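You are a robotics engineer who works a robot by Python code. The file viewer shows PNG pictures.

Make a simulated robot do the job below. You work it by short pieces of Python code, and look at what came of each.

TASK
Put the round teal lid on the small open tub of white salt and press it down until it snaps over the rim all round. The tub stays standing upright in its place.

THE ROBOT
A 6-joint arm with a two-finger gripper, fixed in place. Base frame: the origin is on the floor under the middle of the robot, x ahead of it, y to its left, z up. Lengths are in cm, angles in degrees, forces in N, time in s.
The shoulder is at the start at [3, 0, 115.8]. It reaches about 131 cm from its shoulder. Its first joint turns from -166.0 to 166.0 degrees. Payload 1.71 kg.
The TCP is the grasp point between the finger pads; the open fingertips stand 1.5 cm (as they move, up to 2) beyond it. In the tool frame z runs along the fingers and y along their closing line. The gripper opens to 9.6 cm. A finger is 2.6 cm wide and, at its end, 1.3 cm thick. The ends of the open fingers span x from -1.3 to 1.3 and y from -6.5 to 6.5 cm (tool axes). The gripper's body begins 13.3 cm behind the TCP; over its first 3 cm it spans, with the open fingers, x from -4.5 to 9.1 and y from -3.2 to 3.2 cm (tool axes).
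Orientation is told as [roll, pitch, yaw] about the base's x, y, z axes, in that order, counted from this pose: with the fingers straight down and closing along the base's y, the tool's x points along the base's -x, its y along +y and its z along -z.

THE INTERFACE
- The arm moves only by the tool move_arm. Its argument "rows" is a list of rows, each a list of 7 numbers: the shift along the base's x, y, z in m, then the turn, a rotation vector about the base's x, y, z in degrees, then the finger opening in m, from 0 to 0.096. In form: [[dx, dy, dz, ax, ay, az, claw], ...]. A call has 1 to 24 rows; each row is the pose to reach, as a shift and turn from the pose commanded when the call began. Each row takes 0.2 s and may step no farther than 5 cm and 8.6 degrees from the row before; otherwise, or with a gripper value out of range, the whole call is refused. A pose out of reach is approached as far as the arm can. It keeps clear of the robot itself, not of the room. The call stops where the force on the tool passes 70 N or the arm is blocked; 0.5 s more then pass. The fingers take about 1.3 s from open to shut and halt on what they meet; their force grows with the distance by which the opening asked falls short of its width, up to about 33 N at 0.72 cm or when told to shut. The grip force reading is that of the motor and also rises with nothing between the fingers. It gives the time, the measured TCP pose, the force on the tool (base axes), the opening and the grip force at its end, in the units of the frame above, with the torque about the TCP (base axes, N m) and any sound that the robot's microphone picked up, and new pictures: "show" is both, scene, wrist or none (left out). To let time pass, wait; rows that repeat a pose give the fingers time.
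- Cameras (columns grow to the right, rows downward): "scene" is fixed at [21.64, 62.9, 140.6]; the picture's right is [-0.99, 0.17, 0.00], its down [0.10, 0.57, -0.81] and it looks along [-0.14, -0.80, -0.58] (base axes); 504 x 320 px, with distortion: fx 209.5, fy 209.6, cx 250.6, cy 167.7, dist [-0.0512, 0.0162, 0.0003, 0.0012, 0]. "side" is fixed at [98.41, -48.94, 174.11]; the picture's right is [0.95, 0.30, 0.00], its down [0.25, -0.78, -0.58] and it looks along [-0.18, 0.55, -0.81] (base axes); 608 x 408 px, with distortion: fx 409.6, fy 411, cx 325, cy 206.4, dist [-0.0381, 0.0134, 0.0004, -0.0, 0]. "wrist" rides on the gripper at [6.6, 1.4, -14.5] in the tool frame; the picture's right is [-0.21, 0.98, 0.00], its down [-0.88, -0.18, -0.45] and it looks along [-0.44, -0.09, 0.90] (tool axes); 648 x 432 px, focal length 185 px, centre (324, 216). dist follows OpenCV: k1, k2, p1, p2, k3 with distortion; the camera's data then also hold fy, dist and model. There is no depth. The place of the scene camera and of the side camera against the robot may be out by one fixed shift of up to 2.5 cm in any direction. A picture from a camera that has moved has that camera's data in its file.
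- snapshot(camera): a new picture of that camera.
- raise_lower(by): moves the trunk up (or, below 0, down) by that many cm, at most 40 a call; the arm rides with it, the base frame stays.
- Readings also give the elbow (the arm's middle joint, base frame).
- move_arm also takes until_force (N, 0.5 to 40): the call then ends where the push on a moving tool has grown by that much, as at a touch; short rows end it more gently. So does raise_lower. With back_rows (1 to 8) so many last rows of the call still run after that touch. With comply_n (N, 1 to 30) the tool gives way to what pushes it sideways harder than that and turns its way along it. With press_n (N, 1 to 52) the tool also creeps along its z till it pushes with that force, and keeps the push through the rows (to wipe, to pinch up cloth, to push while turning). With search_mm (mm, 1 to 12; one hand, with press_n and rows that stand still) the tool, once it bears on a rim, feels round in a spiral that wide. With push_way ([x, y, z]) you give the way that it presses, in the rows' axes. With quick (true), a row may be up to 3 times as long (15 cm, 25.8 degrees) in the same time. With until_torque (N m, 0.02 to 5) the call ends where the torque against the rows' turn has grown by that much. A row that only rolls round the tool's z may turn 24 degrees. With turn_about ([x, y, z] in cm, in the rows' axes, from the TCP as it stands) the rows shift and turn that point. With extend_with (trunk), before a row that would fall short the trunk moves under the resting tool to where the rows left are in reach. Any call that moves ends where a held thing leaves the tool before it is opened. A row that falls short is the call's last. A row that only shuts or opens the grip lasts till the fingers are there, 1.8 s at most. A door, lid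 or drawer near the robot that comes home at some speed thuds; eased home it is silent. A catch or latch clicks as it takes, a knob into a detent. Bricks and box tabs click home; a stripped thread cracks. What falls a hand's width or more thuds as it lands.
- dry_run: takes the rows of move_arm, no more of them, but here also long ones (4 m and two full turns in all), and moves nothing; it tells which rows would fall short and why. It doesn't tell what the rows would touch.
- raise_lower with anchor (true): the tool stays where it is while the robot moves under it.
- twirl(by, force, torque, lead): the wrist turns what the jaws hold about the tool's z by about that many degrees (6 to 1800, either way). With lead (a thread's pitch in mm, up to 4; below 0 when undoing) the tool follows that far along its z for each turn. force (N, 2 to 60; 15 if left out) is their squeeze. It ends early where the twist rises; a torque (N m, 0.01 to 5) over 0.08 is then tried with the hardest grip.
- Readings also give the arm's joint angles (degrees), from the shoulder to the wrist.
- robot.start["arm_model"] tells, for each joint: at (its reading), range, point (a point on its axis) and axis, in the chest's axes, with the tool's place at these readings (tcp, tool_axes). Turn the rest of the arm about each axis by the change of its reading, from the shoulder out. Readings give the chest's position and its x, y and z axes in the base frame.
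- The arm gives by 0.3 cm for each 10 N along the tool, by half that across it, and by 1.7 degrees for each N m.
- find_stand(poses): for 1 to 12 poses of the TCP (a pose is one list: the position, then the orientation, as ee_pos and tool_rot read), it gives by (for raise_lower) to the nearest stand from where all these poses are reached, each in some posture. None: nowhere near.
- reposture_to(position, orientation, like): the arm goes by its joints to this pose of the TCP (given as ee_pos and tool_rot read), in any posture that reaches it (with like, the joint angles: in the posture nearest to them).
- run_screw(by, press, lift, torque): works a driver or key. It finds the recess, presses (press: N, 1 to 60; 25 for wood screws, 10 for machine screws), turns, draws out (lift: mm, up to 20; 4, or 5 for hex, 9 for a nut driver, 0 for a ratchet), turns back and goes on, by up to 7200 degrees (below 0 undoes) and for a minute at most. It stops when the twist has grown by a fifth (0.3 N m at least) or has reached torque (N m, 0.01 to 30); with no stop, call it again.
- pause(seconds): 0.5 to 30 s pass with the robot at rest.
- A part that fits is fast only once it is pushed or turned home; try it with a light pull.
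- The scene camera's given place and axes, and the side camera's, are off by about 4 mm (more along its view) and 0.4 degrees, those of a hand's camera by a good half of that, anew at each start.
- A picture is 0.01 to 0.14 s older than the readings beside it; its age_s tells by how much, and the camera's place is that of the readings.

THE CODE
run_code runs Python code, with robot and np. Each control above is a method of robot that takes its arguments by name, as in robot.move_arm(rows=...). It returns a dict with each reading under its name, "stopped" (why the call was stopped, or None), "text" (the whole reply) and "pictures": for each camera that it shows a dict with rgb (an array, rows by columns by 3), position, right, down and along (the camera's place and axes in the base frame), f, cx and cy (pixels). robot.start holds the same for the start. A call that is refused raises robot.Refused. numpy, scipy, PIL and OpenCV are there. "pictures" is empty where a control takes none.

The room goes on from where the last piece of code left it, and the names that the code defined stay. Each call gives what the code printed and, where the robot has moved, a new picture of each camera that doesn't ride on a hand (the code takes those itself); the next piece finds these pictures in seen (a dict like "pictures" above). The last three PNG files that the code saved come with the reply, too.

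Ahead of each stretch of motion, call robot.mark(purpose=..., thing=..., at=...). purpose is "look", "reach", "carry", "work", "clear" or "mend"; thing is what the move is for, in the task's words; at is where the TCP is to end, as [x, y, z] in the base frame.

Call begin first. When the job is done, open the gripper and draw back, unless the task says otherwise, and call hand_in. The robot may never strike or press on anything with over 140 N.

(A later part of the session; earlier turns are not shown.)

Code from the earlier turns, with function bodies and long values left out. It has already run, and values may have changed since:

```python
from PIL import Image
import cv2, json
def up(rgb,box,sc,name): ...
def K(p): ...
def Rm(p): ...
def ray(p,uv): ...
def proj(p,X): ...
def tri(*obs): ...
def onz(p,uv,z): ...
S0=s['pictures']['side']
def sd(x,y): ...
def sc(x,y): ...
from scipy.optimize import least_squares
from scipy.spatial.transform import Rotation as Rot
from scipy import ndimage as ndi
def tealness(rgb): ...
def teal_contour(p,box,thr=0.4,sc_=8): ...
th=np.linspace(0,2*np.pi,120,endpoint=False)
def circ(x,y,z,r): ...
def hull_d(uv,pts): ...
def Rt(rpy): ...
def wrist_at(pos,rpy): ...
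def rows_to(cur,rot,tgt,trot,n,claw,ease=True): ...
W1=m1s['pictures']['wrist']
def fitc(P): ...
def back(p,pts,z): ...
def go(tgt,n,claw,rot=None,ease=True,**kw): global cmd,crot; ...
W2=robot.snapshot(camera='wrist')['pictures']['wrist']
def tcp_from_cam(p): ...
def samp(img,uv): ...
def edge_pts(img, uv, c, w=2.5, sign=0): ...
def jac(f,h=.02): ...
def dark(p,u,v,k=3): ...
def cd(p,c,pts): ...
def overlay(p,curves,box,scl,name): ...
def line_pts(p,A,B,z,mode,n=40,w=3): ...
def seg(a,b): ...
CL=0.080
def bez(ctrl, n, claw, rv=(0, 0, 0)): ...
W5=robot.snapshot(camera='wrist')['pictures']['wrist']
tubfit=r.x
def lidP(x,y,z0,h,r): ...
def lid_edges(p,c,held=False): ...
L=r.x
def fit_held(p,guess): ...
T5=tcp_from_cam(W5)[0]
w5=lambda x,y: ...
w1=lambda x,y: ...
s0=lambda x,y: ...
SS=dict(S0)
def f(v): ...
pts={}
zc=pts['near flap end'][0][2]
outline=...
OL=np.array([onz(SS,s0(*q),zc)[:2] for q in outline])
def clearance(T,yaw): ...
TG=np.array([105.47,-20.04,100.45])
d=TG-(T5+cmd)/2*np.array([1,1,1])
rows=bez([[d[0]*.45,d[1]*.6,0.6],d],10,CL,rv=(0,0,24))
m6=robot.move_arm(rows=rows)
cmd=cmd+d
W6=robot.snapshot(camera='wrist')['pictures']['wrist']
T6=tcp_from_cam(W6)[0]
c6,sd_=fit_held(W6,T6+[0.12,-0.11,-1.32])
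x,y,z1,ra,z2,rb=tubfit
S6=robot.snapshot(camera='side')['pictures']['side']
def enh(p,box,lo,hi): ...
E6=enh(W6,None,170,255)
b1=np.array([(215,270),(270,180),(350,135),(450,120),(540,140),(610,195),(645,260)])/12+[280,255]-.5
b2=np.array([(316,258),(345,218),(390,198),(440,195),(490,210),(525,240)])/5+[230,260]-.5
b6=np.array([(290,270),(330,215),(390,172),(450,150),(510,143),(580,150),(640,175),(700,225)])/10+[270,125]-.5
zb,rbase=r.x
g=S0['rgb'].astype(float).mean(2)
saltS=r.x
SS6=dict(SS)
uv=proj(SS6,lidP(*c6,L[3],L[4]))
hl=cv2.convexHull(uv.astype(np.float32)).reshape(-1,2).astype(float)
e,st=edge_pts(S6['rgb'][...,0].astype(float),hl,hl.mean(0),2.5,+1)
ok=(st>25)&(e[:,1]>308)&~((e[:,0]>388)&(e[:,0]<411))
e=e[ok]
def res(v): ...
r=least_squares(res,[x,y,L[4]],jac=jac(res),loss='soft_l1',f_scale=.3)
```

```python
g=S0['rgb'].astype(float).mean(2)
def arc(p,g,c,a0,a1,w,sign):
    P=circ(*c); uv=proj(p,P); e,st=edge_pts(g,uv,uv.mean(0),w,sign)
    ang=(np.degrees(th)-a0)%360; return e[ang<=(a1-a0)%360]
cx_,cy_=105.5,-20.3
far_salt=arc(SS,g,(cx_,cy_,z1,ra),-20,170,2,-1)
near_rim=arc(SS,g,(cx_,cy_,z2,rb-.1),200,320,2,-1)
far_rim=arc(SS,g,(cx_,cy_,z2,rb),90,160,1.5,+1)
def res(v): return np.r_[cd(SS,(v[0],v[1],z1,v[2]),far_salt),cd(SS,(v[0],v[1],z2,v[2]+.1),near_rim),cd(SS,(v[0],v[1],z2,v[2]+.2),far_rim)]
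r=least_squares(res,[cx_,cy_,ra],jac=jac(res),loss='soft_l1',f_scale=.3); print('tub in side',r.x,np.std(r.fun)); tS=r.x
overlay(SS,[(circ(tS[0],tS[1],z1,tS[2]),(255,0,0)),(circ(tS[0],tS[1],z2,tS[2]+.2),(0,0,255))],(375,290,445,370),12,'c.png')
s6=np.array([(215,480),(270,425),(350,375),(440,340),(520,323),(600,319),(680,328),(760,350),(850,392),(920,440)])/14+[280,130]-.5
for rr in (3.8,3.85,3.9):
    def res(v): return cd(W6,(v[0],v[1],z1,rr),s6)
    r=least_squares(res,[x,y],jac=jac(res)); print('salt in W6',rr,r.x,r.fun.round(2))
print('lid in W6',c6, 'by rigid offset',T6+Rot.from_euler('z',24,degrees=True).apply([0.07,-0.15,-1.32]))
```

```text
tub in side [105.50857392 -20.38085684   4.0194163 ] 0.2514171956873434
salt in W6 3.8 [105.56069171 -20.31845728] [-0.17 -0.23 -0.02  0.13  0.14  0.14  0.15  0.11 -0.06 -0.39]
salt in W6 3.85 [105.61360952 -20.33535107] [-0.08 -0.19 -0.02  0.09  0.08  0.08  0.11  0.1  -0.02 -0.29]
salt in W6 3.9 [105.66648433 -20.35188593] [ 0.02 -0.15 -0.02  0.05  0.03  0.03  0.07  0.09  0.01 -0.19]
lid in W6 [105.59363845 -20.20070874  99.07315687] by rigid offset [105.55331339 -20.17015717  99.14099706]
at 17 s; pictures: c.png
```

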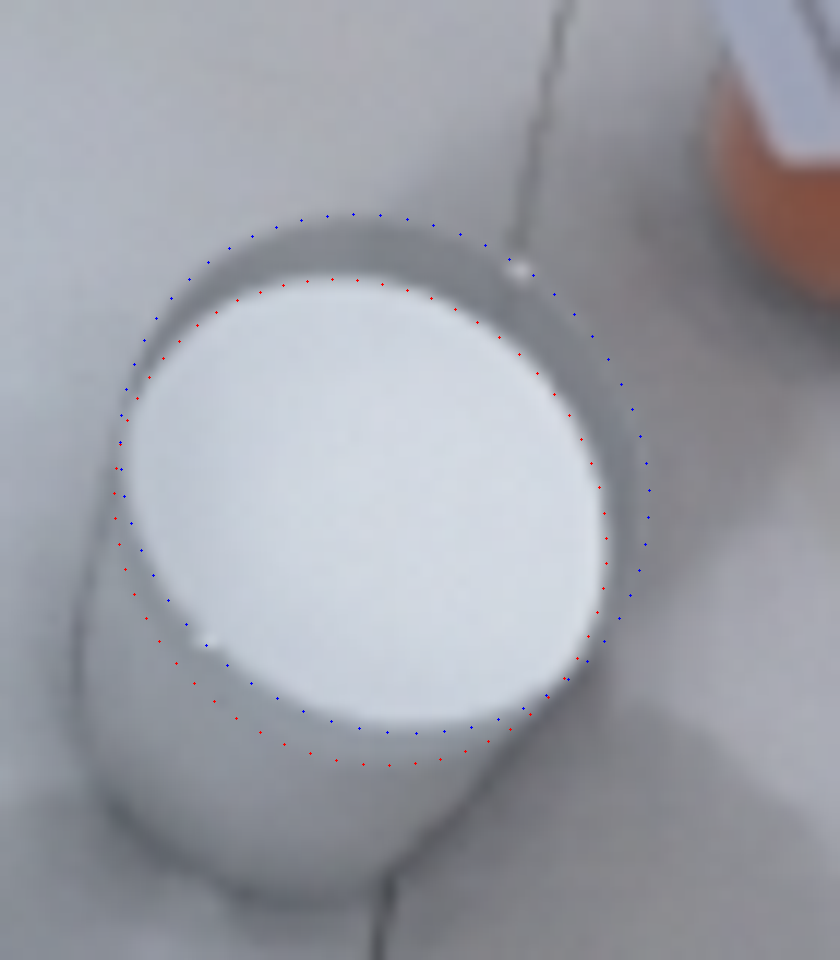

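```python
zs=[-0.25,-0.65,-1.05,-1.4,-1.65]+[-1.65-0.15*i for i in range(1,13)]
rows=[[0.0004*min(1,(i+1)/3),-0.0013*min(1,(i+1)/3),z/100,0,0,0,CL] for i,z in enumerate(zs)]
m7=robot.move_arm(rows=rows,until_force=4.0)
print(m7['text'])
W7=robot.snapshot(camera='wrist')['pictures']['wrist']
T7=tcp_from_cam(W7)[0]; print(T7)
c7,sd_=fit_held(W7,T7+[0.12,-0.11,-1.32]); print(c7.round(2),(c7-T7).round(2),sd_)
up(W7['rgb'],(250,120,400,280),7,'a.png')
S7=robot.snapshot(camera='side')['pictures']['side']
up(S7['rgb'],(360,270,470,380),9,'c.png')
C7=robot.snapshot(camera='scene')['pictures']['scene']
up(C7['rgb'],(0,125,60,195),14,'b.png')
```

```text
time: 20.4
ee_pos: [105.35, -19.99, 97.61]
tool_rot: [0.0, -6.0, -8.2]
ft_force: [-0.2, 0.2, 0.8]
wrist_torque: [-0.01, 0.04, -0.02]
grip_width: 9.0
grasp_force: 29.3
joint angles: [11.4, 65.2, 0.0, 105.5, 0.4, 83.0, -3.3]
elbow: [47.54, -8.95, 136.64]
joints allow a turn about the tool's z of: [170.0, -170.0]
trunk travel left (down, up): [-32.5, 6.5]
chest position: [1.84, 0.08, 115.77]
chest axes: [[0.9999, 0.0, -0.0158], [0.0, 1.0, 0.0], [0.0158, 0.0, 0.9999]]
stopped in row 16: the force on the tool changed by as much as was asked; the commanded pose now lies on the row's line, as far along as the tool got
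[105.28056417 -20.15589648  97.73466087]
[105.45 -20.28  96.34] [ 0.17 -0.12 -1.4 ] 0.4601794994359242
at 20 s; pictures: scene, side, a.png, c.png, b.png
```

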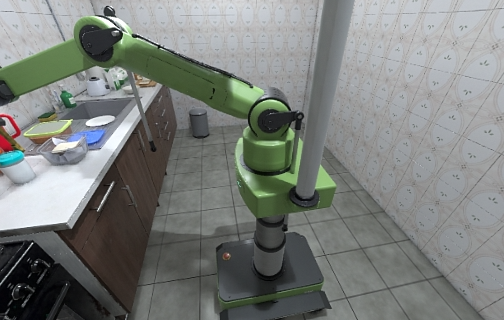

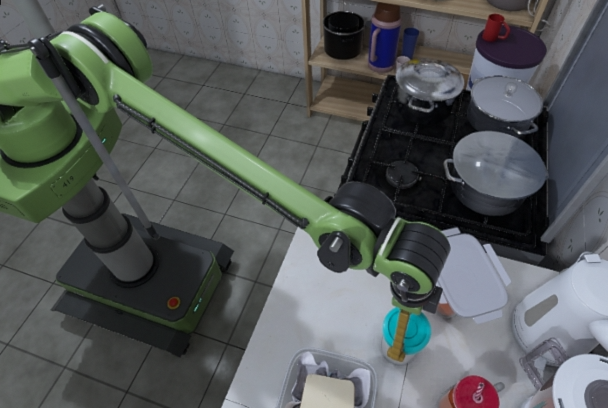

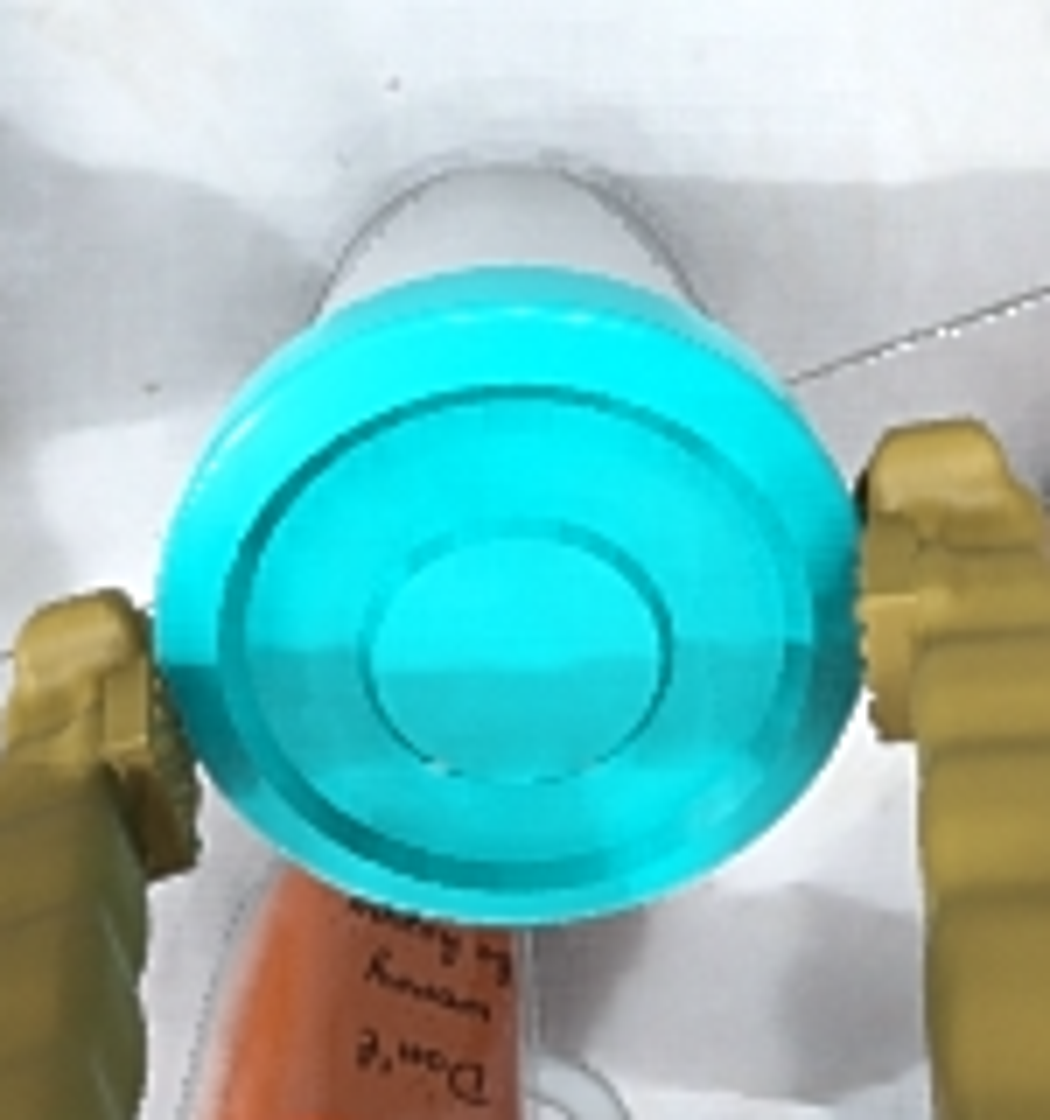

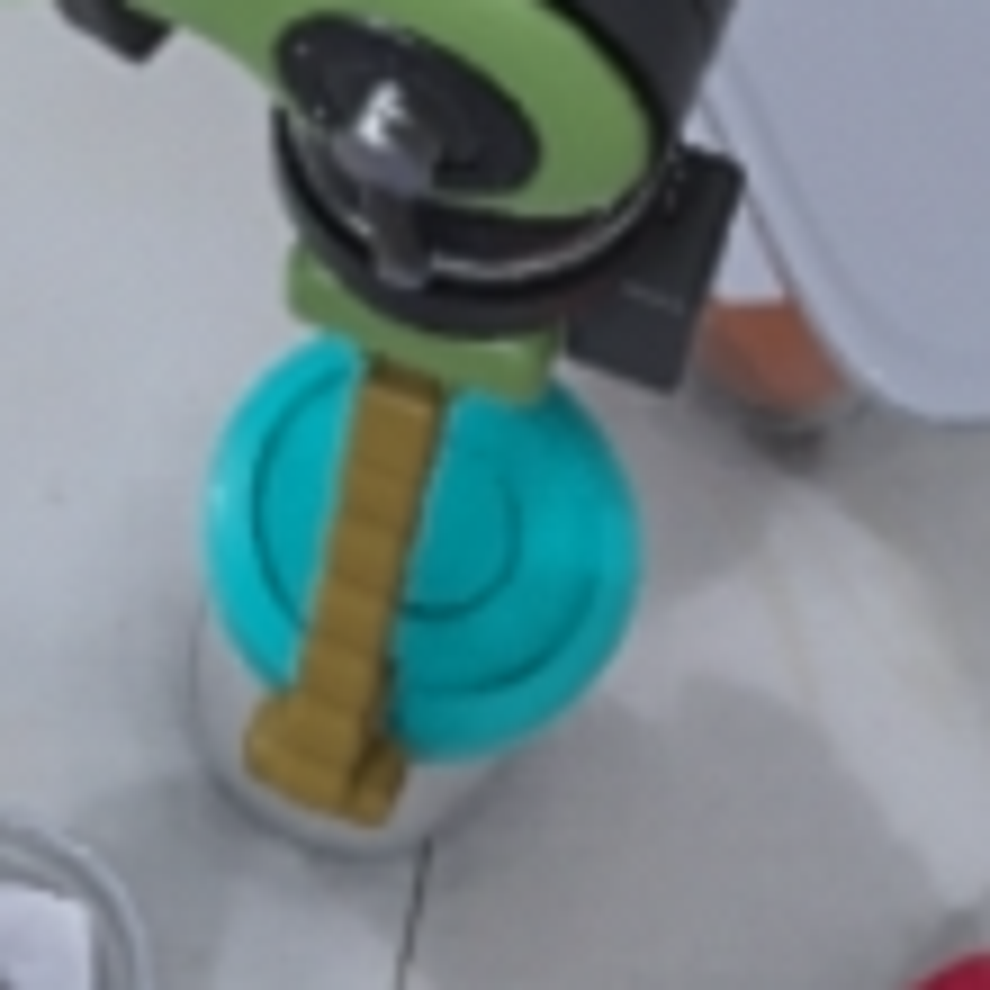

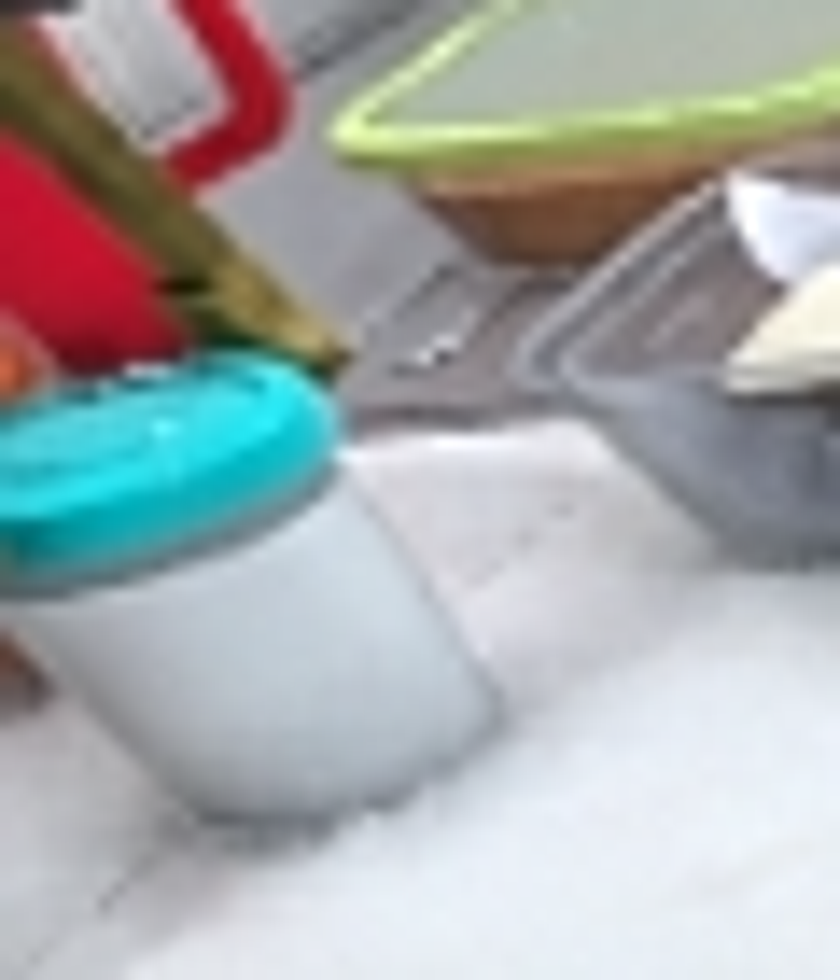

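```python
robot.mark(purpose='work',thing='round teal lid on the tub of salt',at=[105.4,-20.1,97.2])
m8=robot.move_arm(rows=[[0,0,0,0,0,0,CL]]*8,press_n=32,push_way=[0,0,-1])
print(m8['text'])
W8=robot.snapshot(camera='wrist')['pictures']['wrist']
T8=tcp_from_cam(W8)[0]; print(T8)
c8,sd_=fit_held(W8,T8+[0.12,-0.11,-1.32]); print(c8.round(2),(c8-T8).round(2),sd_)
up(W8['rgb'],(250,120,400,280),7,'a.png')
S8=robot.snapshot(camera='side')['pictures']['side']
up(S8['rgb'],(360,270,470,380),9,'c.png')
C8=robot.snapshot(camera='scene')['pictures']['scene']
up(C8['rgb'],(0,125,60,195),14,'b.png')
```

```text
time: 22.1
ee_pos: [105.35, -19.99, 97.59]
tool_rot: [0.0, -6.2, -8.2]
ft_force: [3.1, -1.3, 31.3]
mean force: [1.95, -1.0, 26.71]
wrist_torque: [0.05, 0.02, 0.01]
grip_width: 9.0
grasp_force: 29.2
joint angles: [11.4, 65.6, 0.0, 105.5, 0.5, 82.9, -3.3]
elbow: [47.81, -8.84, 136.55]
joints allow a turn about the tool's z of: [170.0, -170.0]
trunk travel left (down, up): [-32.5, 6.5]
chest position: [1.64, 0.14, 115.79]
chest axes: [[0.9999, 0.0, -0.0139], [0.0, 1.0, -0.0003], [0.0139, 0.0003, 0.9999]]
heard: snap
[105.26572635 -20.26097567  97.68139694]
[105.43 -20.38  96.29] [ 0.17 -0.12 -1.4 ] 0.4901438859782132
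at 22 s; pictures: scene, side, a.png, c.png, b.png
```

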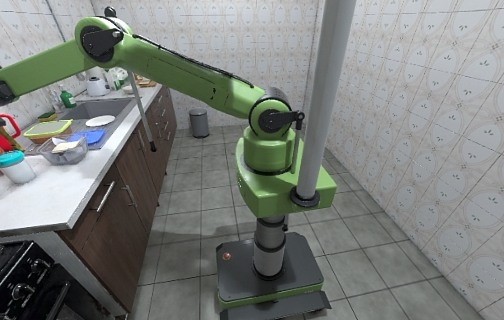

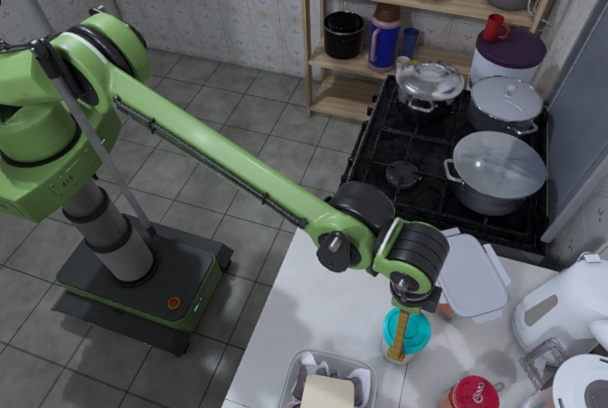

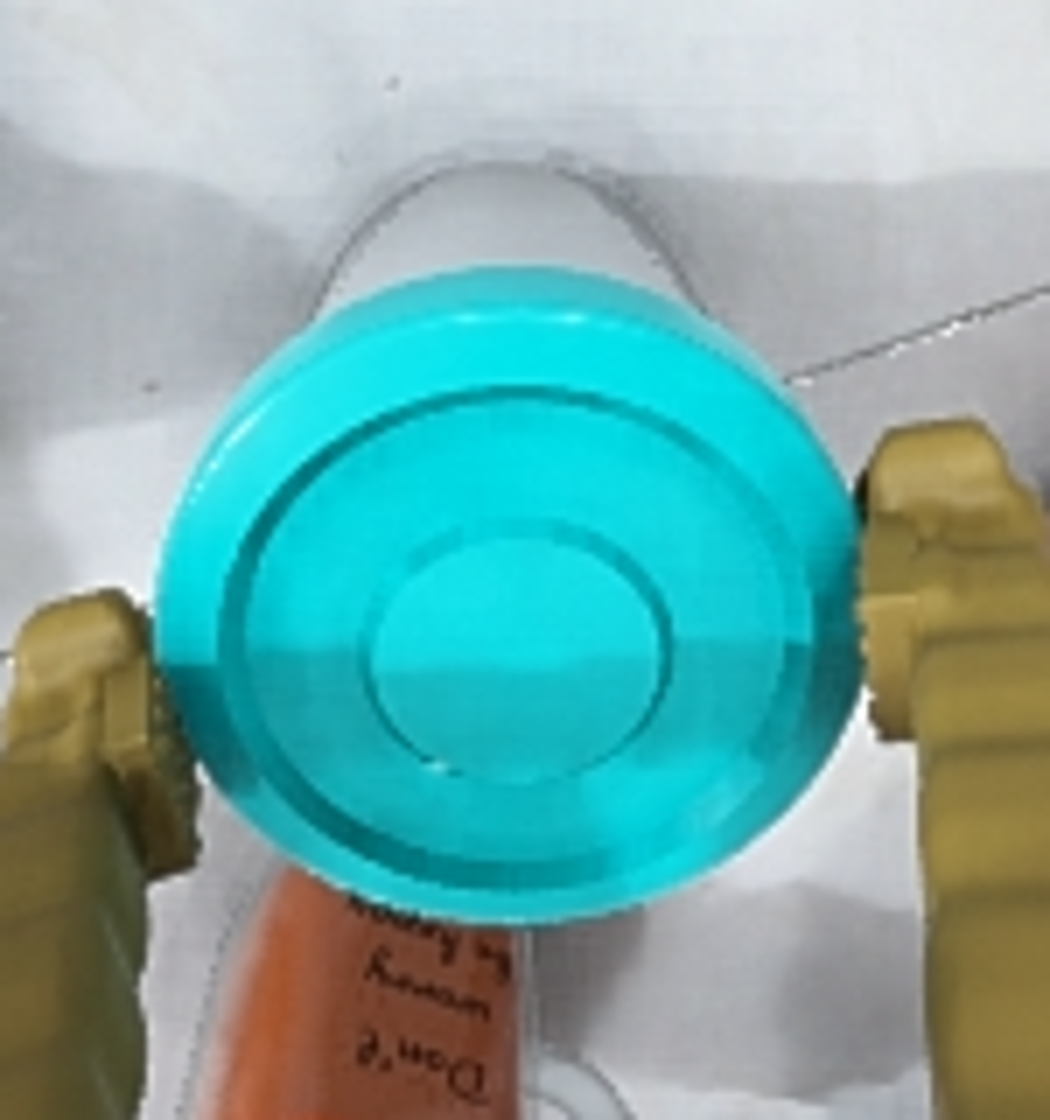

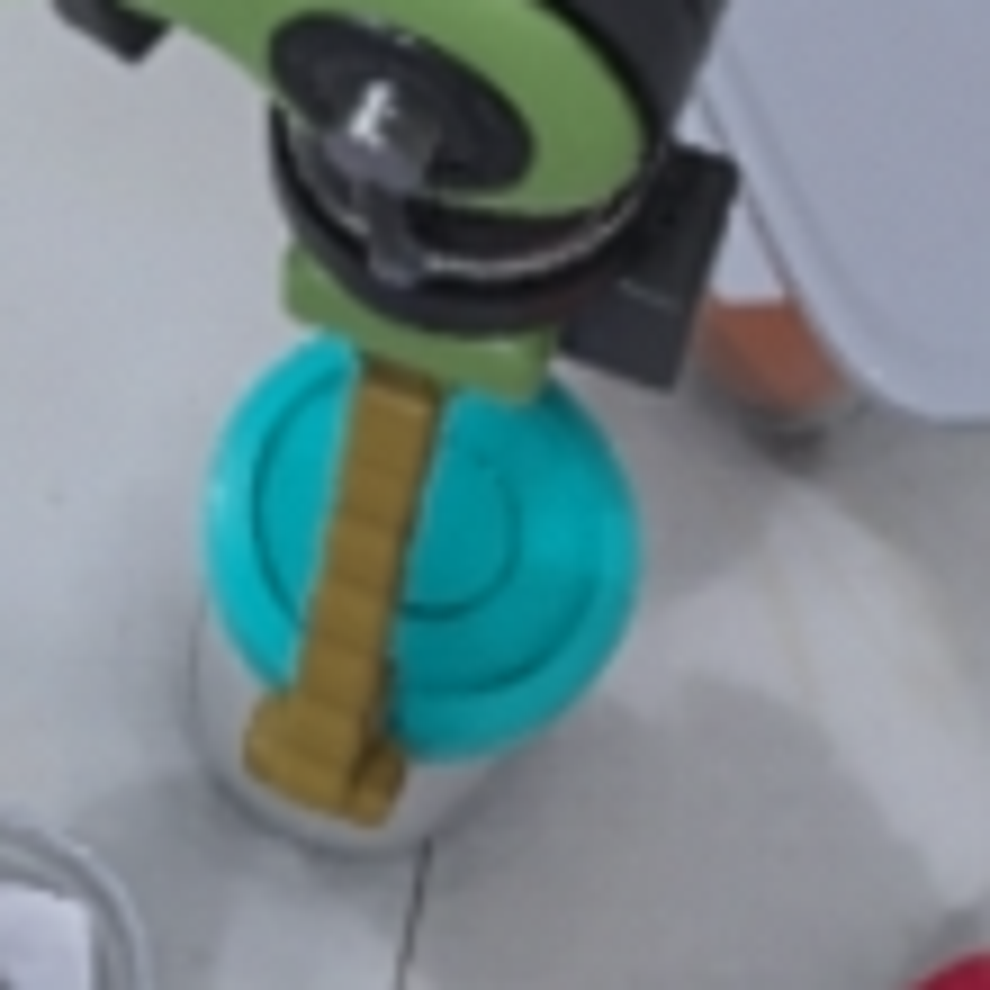

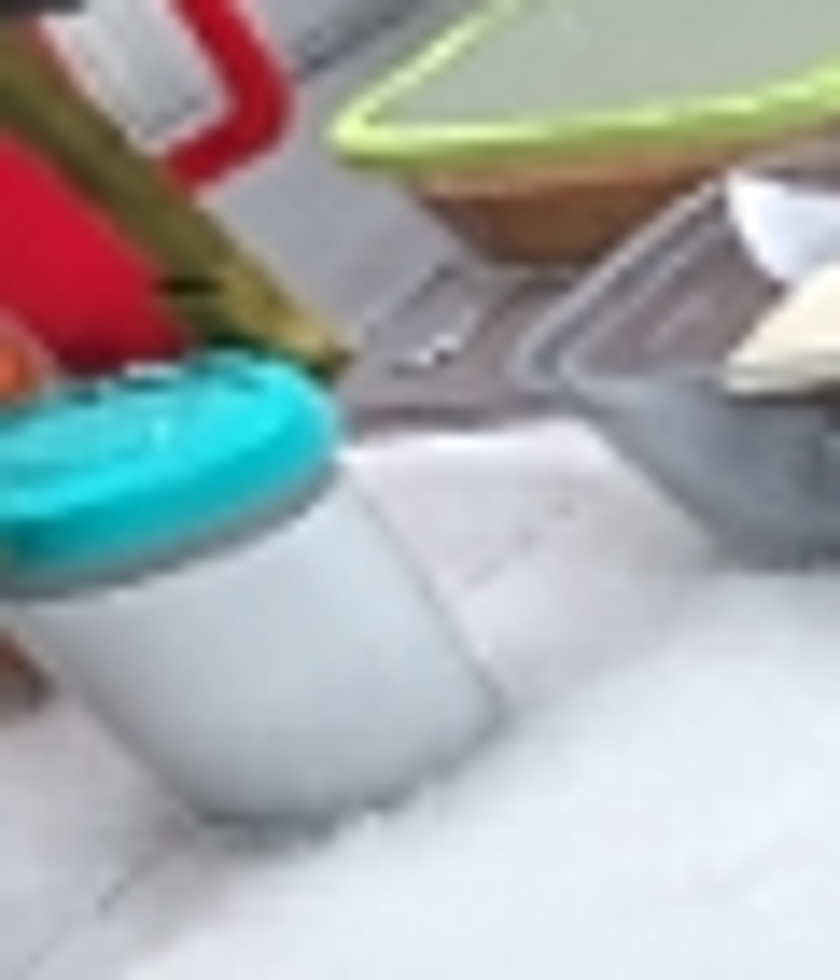

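```python
rows=[[0,0,z/100,0,0,0,CL] for z in (0.25,0.6,0.88,1.0,1.0,1.0)]
m9=robot.move_arm(rows=rows)
print(m9['text'])
W9=robot.snapshot(camera='wrist')['pictures']['wrist']
T9=tcp_from_cam(W9)[0]; print(T9)
up(W9['rgb'],(250,120,400,280),7,'a.png')
```

```text
time: 23.4
ee_pos: [105.36, -19.99, 97.6]
tool_rot: [0.0, -6.1, -8.2]
ft_force: [-3.8, -0.2, 8.0]
mean force: [-3.04, -0.33, 8.04]
wrist_torque: [0.03, 0.02, 0.03]
grip_width: 9.0
grasp_force: 29.4
joint angles: [11.4, 65.3, 0.0, 105.5, 0.5, 82.9, -3.3]
elbow: [47.51, -9.23, 136.82]
joints allow a turn about the tool's z of: [170.0, -170.0]
trunk travel left (down, up): [-32.5, 6.5]
chest position: [1.96, 0.07, 115.73]
chest axes: [[0.9999, 0.0, -0.0153], [0.0, 1.0, -0.0001], [0.0153, 0.0001, 0.9999]]
[105.27898268 -20.26809236  97.69127652]
at 23 s; pictures: scene, side, a.png
```

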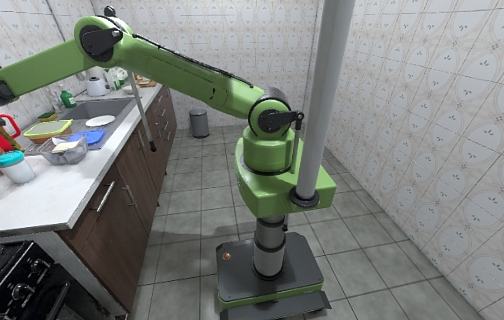

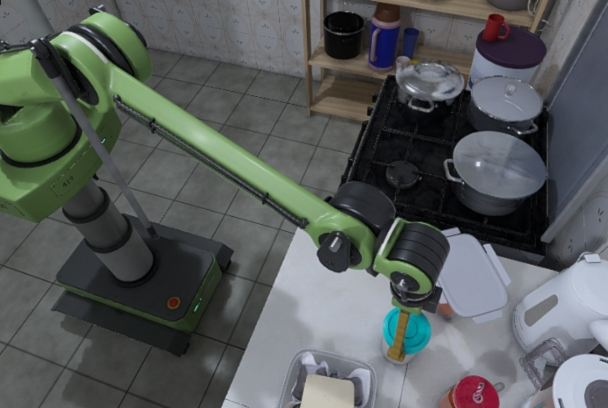

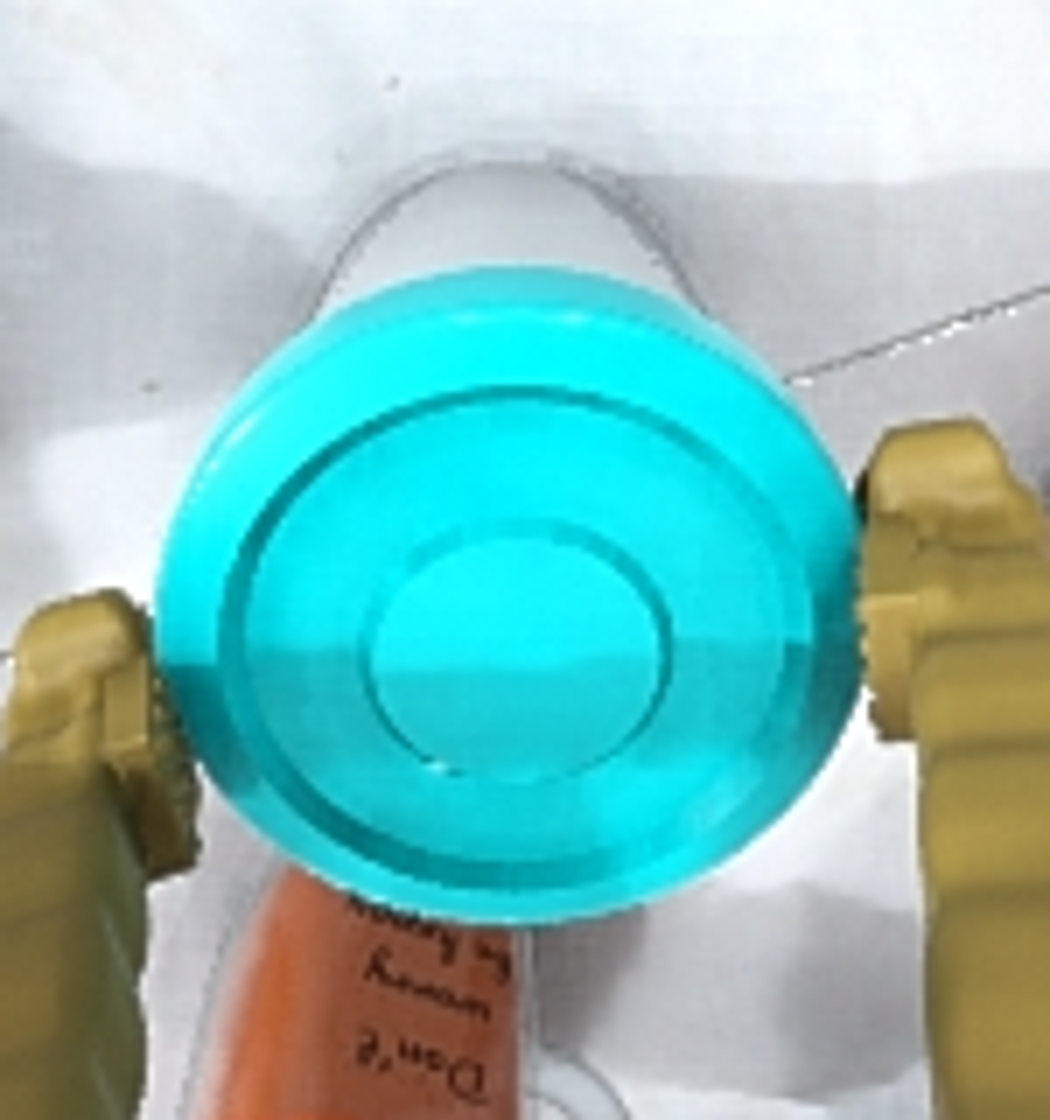

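```python
rows=[[-0.0004*k,0,0.0046*k,0,0,0,CL] for k in (0.5,1,1,1)]
m10=robot.move_arm(rows=rows)
print(m10['text'])
W10=robot.snapshot(camera='wrist')['pictures']['wrist']
T10=tcp_from_cam(W10)[0]; print(T10)
up(W10['rgb'],(250,120,400,280),7,'a.png')
```

```text
time: 24.3
ee_pos: [105.53, -20.17, 97.73]
tool_rot: [0.1, -6.1, -8.2]
ft_force: [-0.1, 1.5, -0.2]
mean force: [0.03, 1.11, -0.89]
wrist_torque: [0.01, 0.01, 0.0]
grip_width: 9.0
grasp_force: 29.6
joint angles: [11.5, 65.2, 0.0, 105.5, 0.5, 82.9, -3.3]
elbow: [47.36, -9.19, 136.79]
joints allow a turn about the tool's z of: [170.0, -170.0]
trunk travel left (down, up): [-32.5, 6.5]
chest position: [1.88, 0.12, 115.7]
chest axes: [[0.9999, 0.0, -0.016], [0.0, 1.0, -0.0001], [0.016, 0.0001, 0.9999]]
[105.41817658 -20.2724866   97.76308164]
at 24 s; pictures: scene, side, a.png
```

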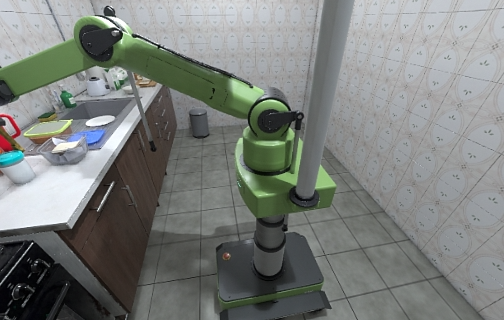

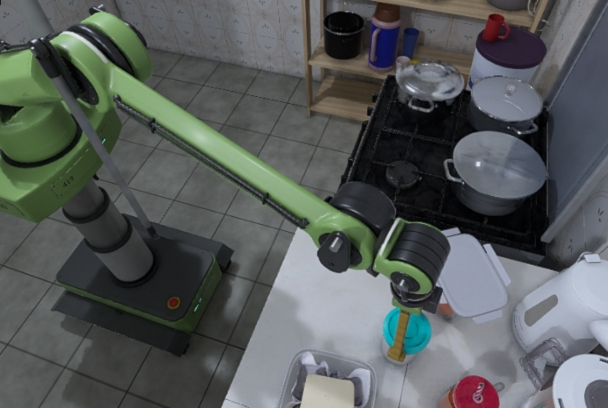

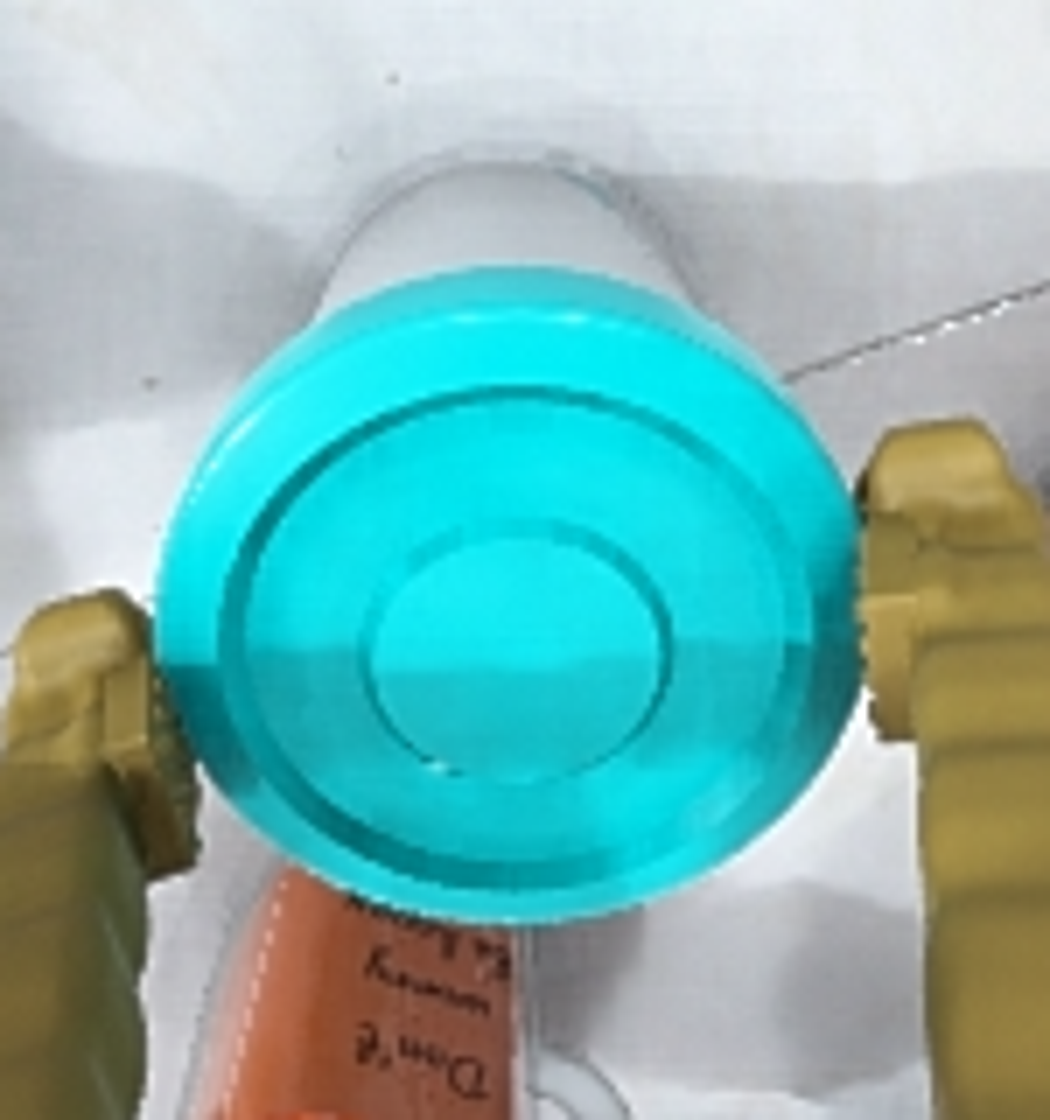

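```python
def shift(a,b,box):
    x0,y0,x1,y1=box
    def prep(p):
        g=p['rgb'].astype(np.float32).mean(2); g=ndi.gaussian_filter(g,.7)-ndi.gaussian_filter(g,3); return g
    A=prep(a);B=prep(b); yy,xx=np.mgrid[y0:y1,x0:x1].astype(float)
    f=lambda v:(v[2]*ndi.map_coordinates(B,[yy+v[1],xx+v[0]],order=3)-A[y0:y1,x0:x1]).ravel()
    return least_squares(f,[0,0,1],jac=jac(f,.05),loss='soft_l1').x.round(2)
for n,(a,b) in (('7->8',(W7,W8)),('8->9',(W8,W9)),('9->10',(W9,W10))):
    print(n,'base',shift(a,b,(298,138,346,154)),'speck',shift(a,b,(301,127,311,137)),'speck2',shift(a,b,(267,170,277,180)),'jug',shift(a,b,(296,255,322,280)),'lid',shift(a,b,(300,170,350,235)))
S10=robot.snapshot(camera='side')['pictures']['side'];C10=robot.snapshot(camera='scene')['pictures']['scene']
print('side lid',shift(S8,S10,(410,318,434,350)),'side base',shift(S8,S10,(378,340,388,358)))
print('scene lid',shift(C8,C10,(2,152,24,168)),'scene tub',shift(C8,C10,(10,172,38,186)))
up(C10['rgb'],(0,125,60,195),14,'b.png')
```

```text
7->8 base [-0.09 -0.25  1.06] speck [-0.16 -0.2   1.01] speck2 [-0.06 -0.05  1.08] jug [-0.05 -0.19  1.07] lid [0.03 0.08 1.09]
8->9 base [0.04 0.02 0.91] speck [-0.02 -0.    0.96] speck2 [ 0.   -0.    0.91] jug [-0.02  0.03  0.9 ] lid [-0.01 -0.01  0.91]
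9->10 base [-0.2  -0.04  1.08] speck [-0.06 -0.52  1.03] speck2 [-0.06 -0.49  1.02] jug [-0.06 -0.44  0.93] lid [0.01 0.01 1.04]
side lid [0.4  0.22 0.97] side base [0.16 0.01 1.01]
scene lid [-0.25 -0.05  0.99] scene tub [-0.1  -0.09  1.01]
at 24 s; pictures: b.png
```

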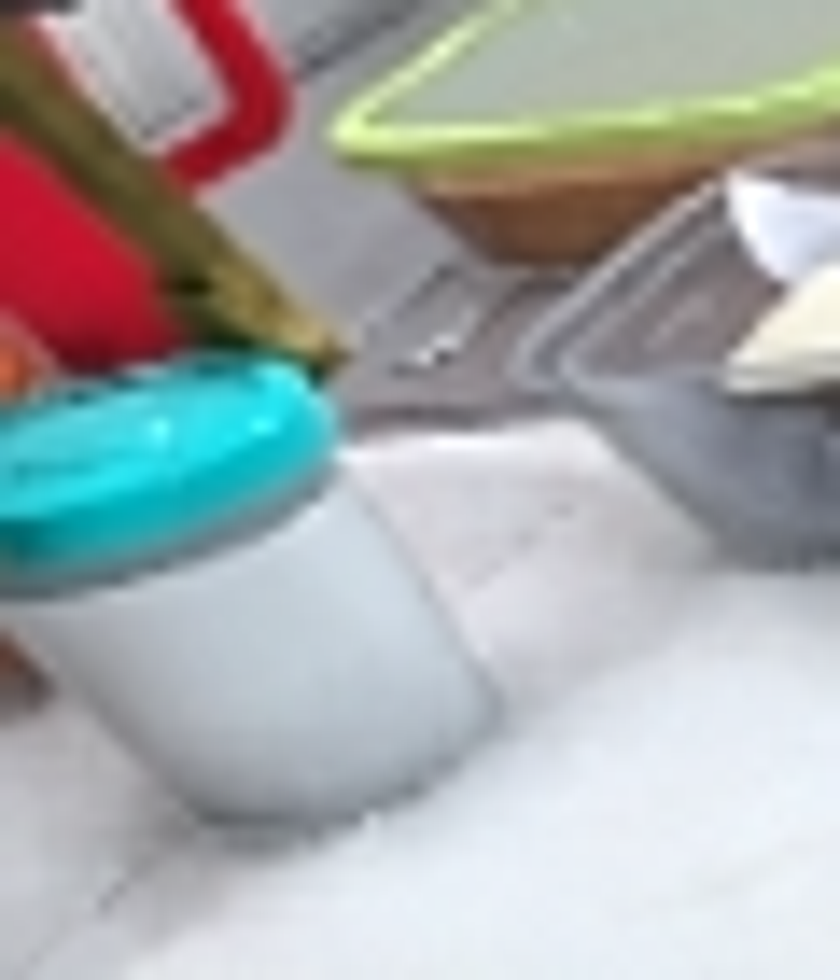

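```python
robot.mark(purpose='clear',thing='round teal lid on the tub of salt',at=[92.5,-18.2,113.7])
rows=[[0,0,0,0,0,0,0.096]]+bez([[0,0,8],[-3,0.5,13],[-13,2,16]],11,0.096)
print(robot.dry_run(rows=rows)['text'])
m11=robot.move_arm(rows=rows)
print(m11['text'])
W11=robot.snapshot(camera='wrist')['pictures']['wrist']
up(W11['rgb'],(265,200,385,300),9,'a.png')
S11=robot.snapshot(camera='side')['pictures']['side']
up(S11['rgb'],(360,270,470,380),9,'c.png')
C11=robot.snapshot(camera='scene')['pictures']['scene']
up(C11['rgb'],(0,125,60,195),14,'b.png')
```

```text
every row is in reach
time: 27.4
ee_pos: [92.47, -18.34, 113.91]
tool_rot: [0.1, -6.1, -8.2]
ft_force: [-0.1, 0.4, 0.8]
wrist_torque: [-0.02, 0.01, -0.04]
grip_width: 9.58
grasp_force: 0.0
joint angles: [11.9, 40.4, 0.0, 107.0, 0.6, 82.9, -3.8]
elbow: [34.58, -6.75, 153.91]
joints allow a turn about the tool's z of: [170.0, -160.0]
trunk travel left (down, up): [-32.5, 6.5]
chest position: [1.87, 0.11, 115.7]
chest axes: [[0.9999, 0.0, -0.016], [0.0, 1.0, 0.0], [0.016, 0.0, 0.9999]]
at 27 s; pictures: scene, side, a.png, c.png, b.png
```

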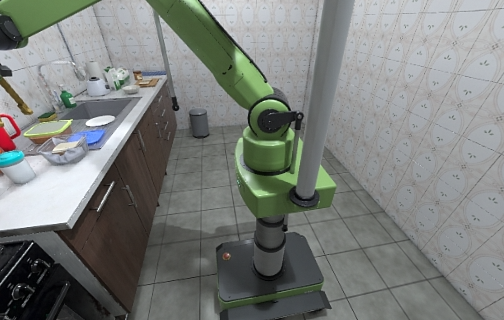

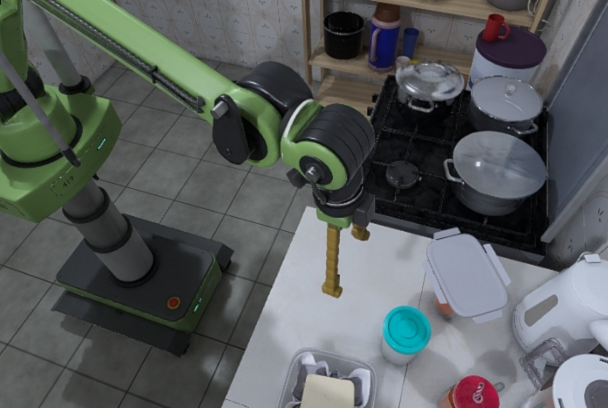

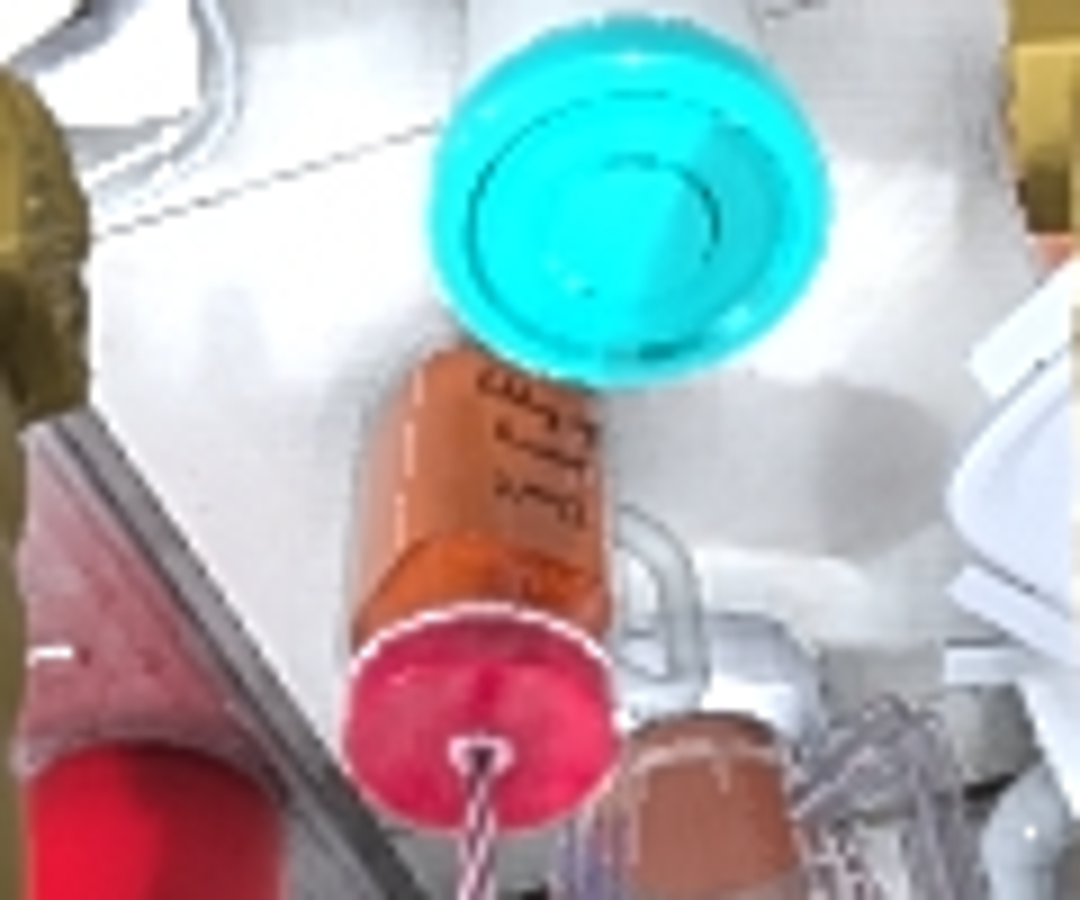

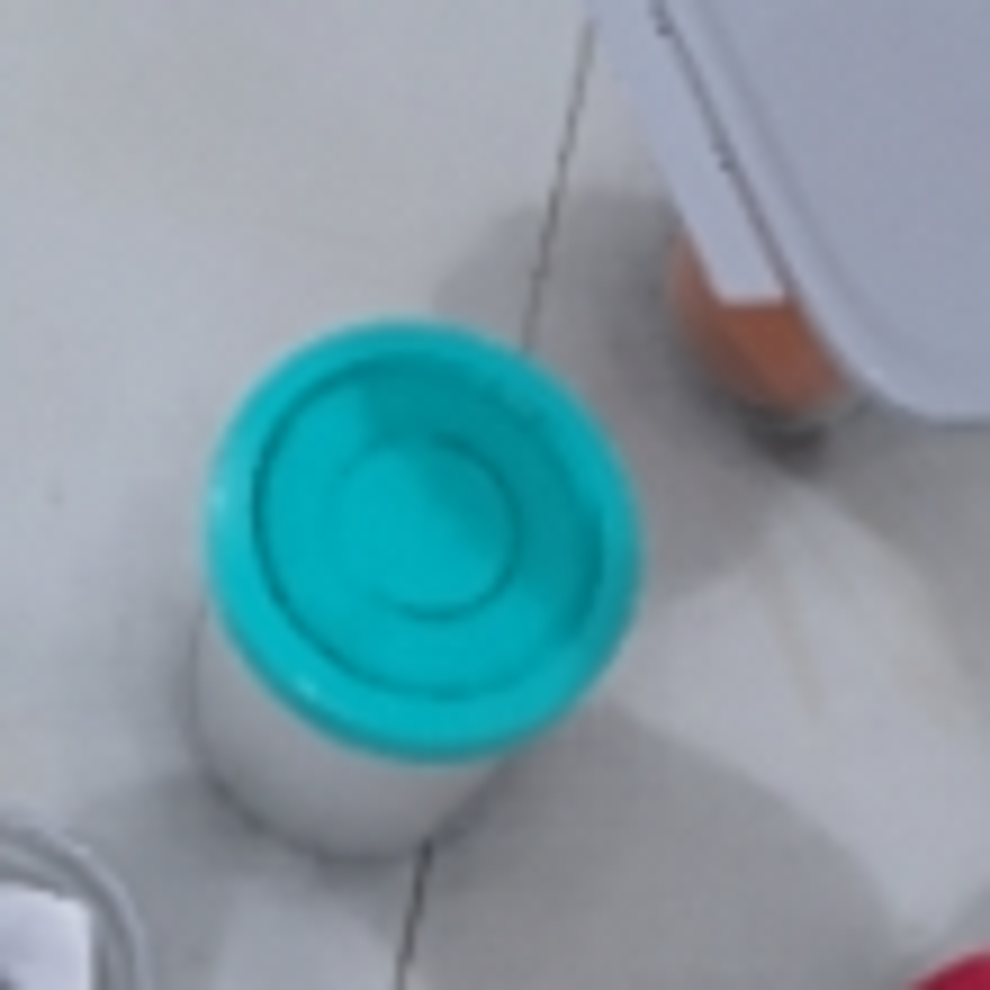

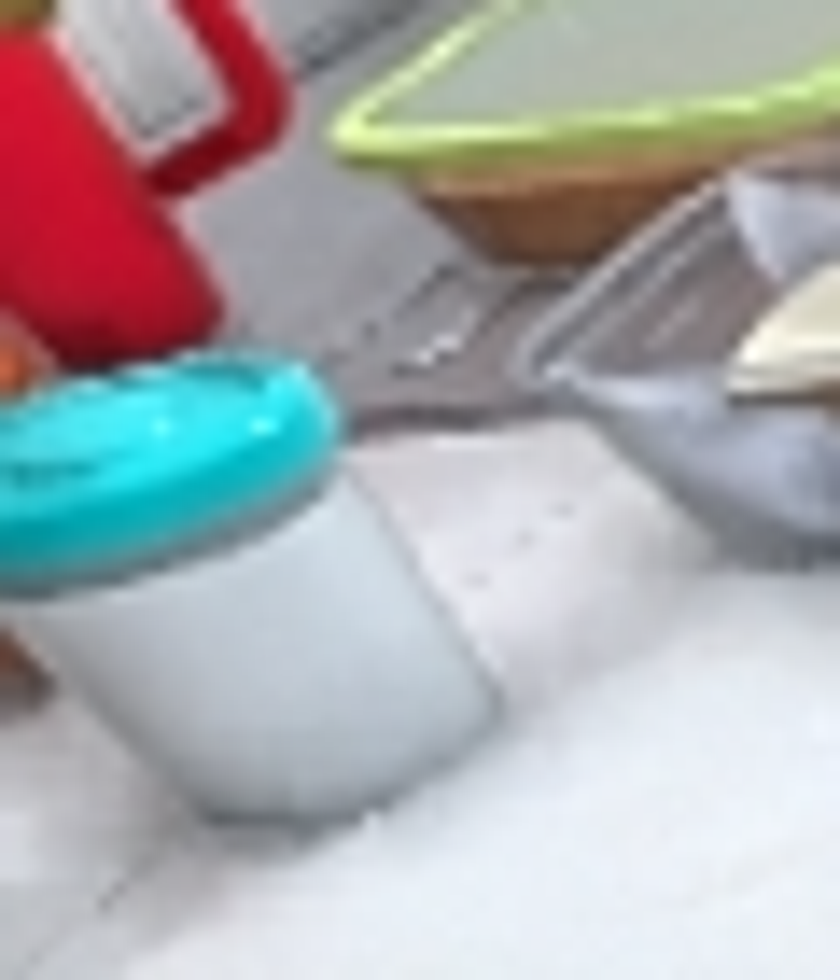

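```python
SS11=dict(SS); SS11['rgb']=S11['rgb']
def edges(p,c):
    uv=proj(p,lidP(*c)); hl=cv2.convexHull(uv.astype(np.float32)).reshape(-1,2).astype(float)
    e,st=edge_pts(p['rgb'][...,0].astype(float),hl,hl.mean(0),2.5,+1); return e[st>20]
c=(105.55,-20.3,96.3,L[3],L[4])
ob=[(W11,edges(W11,c)),(SS11,edges(SS11,c))]
def res(v):
    P=lidP(0,0,0,L[3],v[5]); P=Rot.from_rotvec([v[3],v[4],0],degrees=True).apply(P)+v[:3]
    return np.concatenate([hull_d(proj(p,P),e) for p,e in ob])
r=least_squares(res,[105.55,-20.3,96.3,0,0,4.42],jac=jac(res,.05),loss='soft_l1',f_scale=.3); print('lid x y z_bottom tiltx tilty r',r.x.round(2),np.std(r.fun).round(2))
print('tub base',shift(S0,S11,(378,345,410,368)),'clip lid',shift(S0,S11,(430,225,512,325)))
Image.fromarray(np.hstack([S0['rgb'][190:,270:],S11['rgb'][190:,270:]])).resize((1352,436),Image.BICUBIC).save('a.png')
```

```text
lid x y z_bottom tiltx tilty r [105.49 -20.37  95.88   2.01   1.11   4.49] 0.31
tub base [-0.07  0.7   0.78] clip lid [ 0.01 -0.    0.97]
at 27 s; pictures: a.png
```

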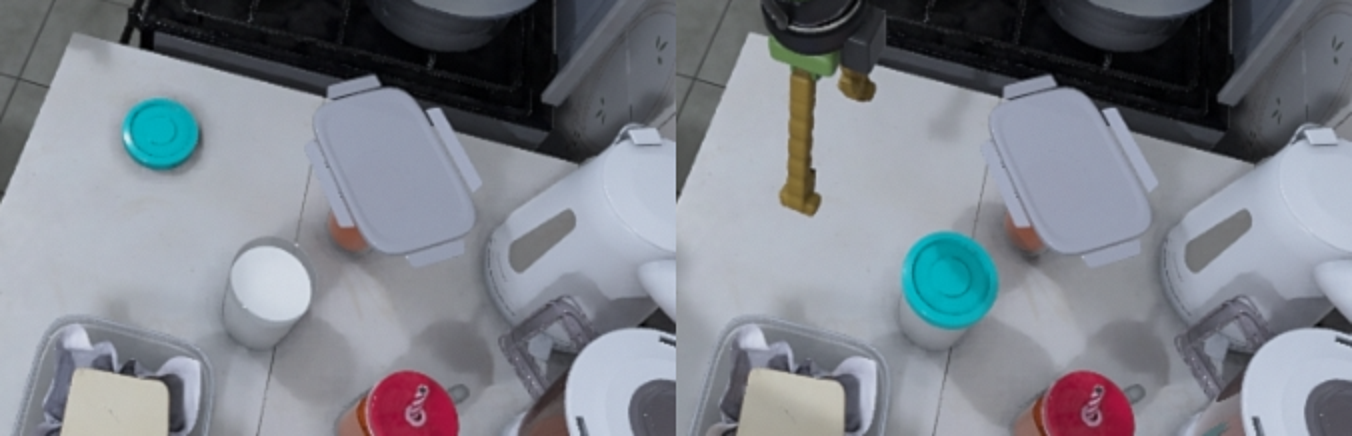

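Request:
hand_in()

```text
Handed in.
```

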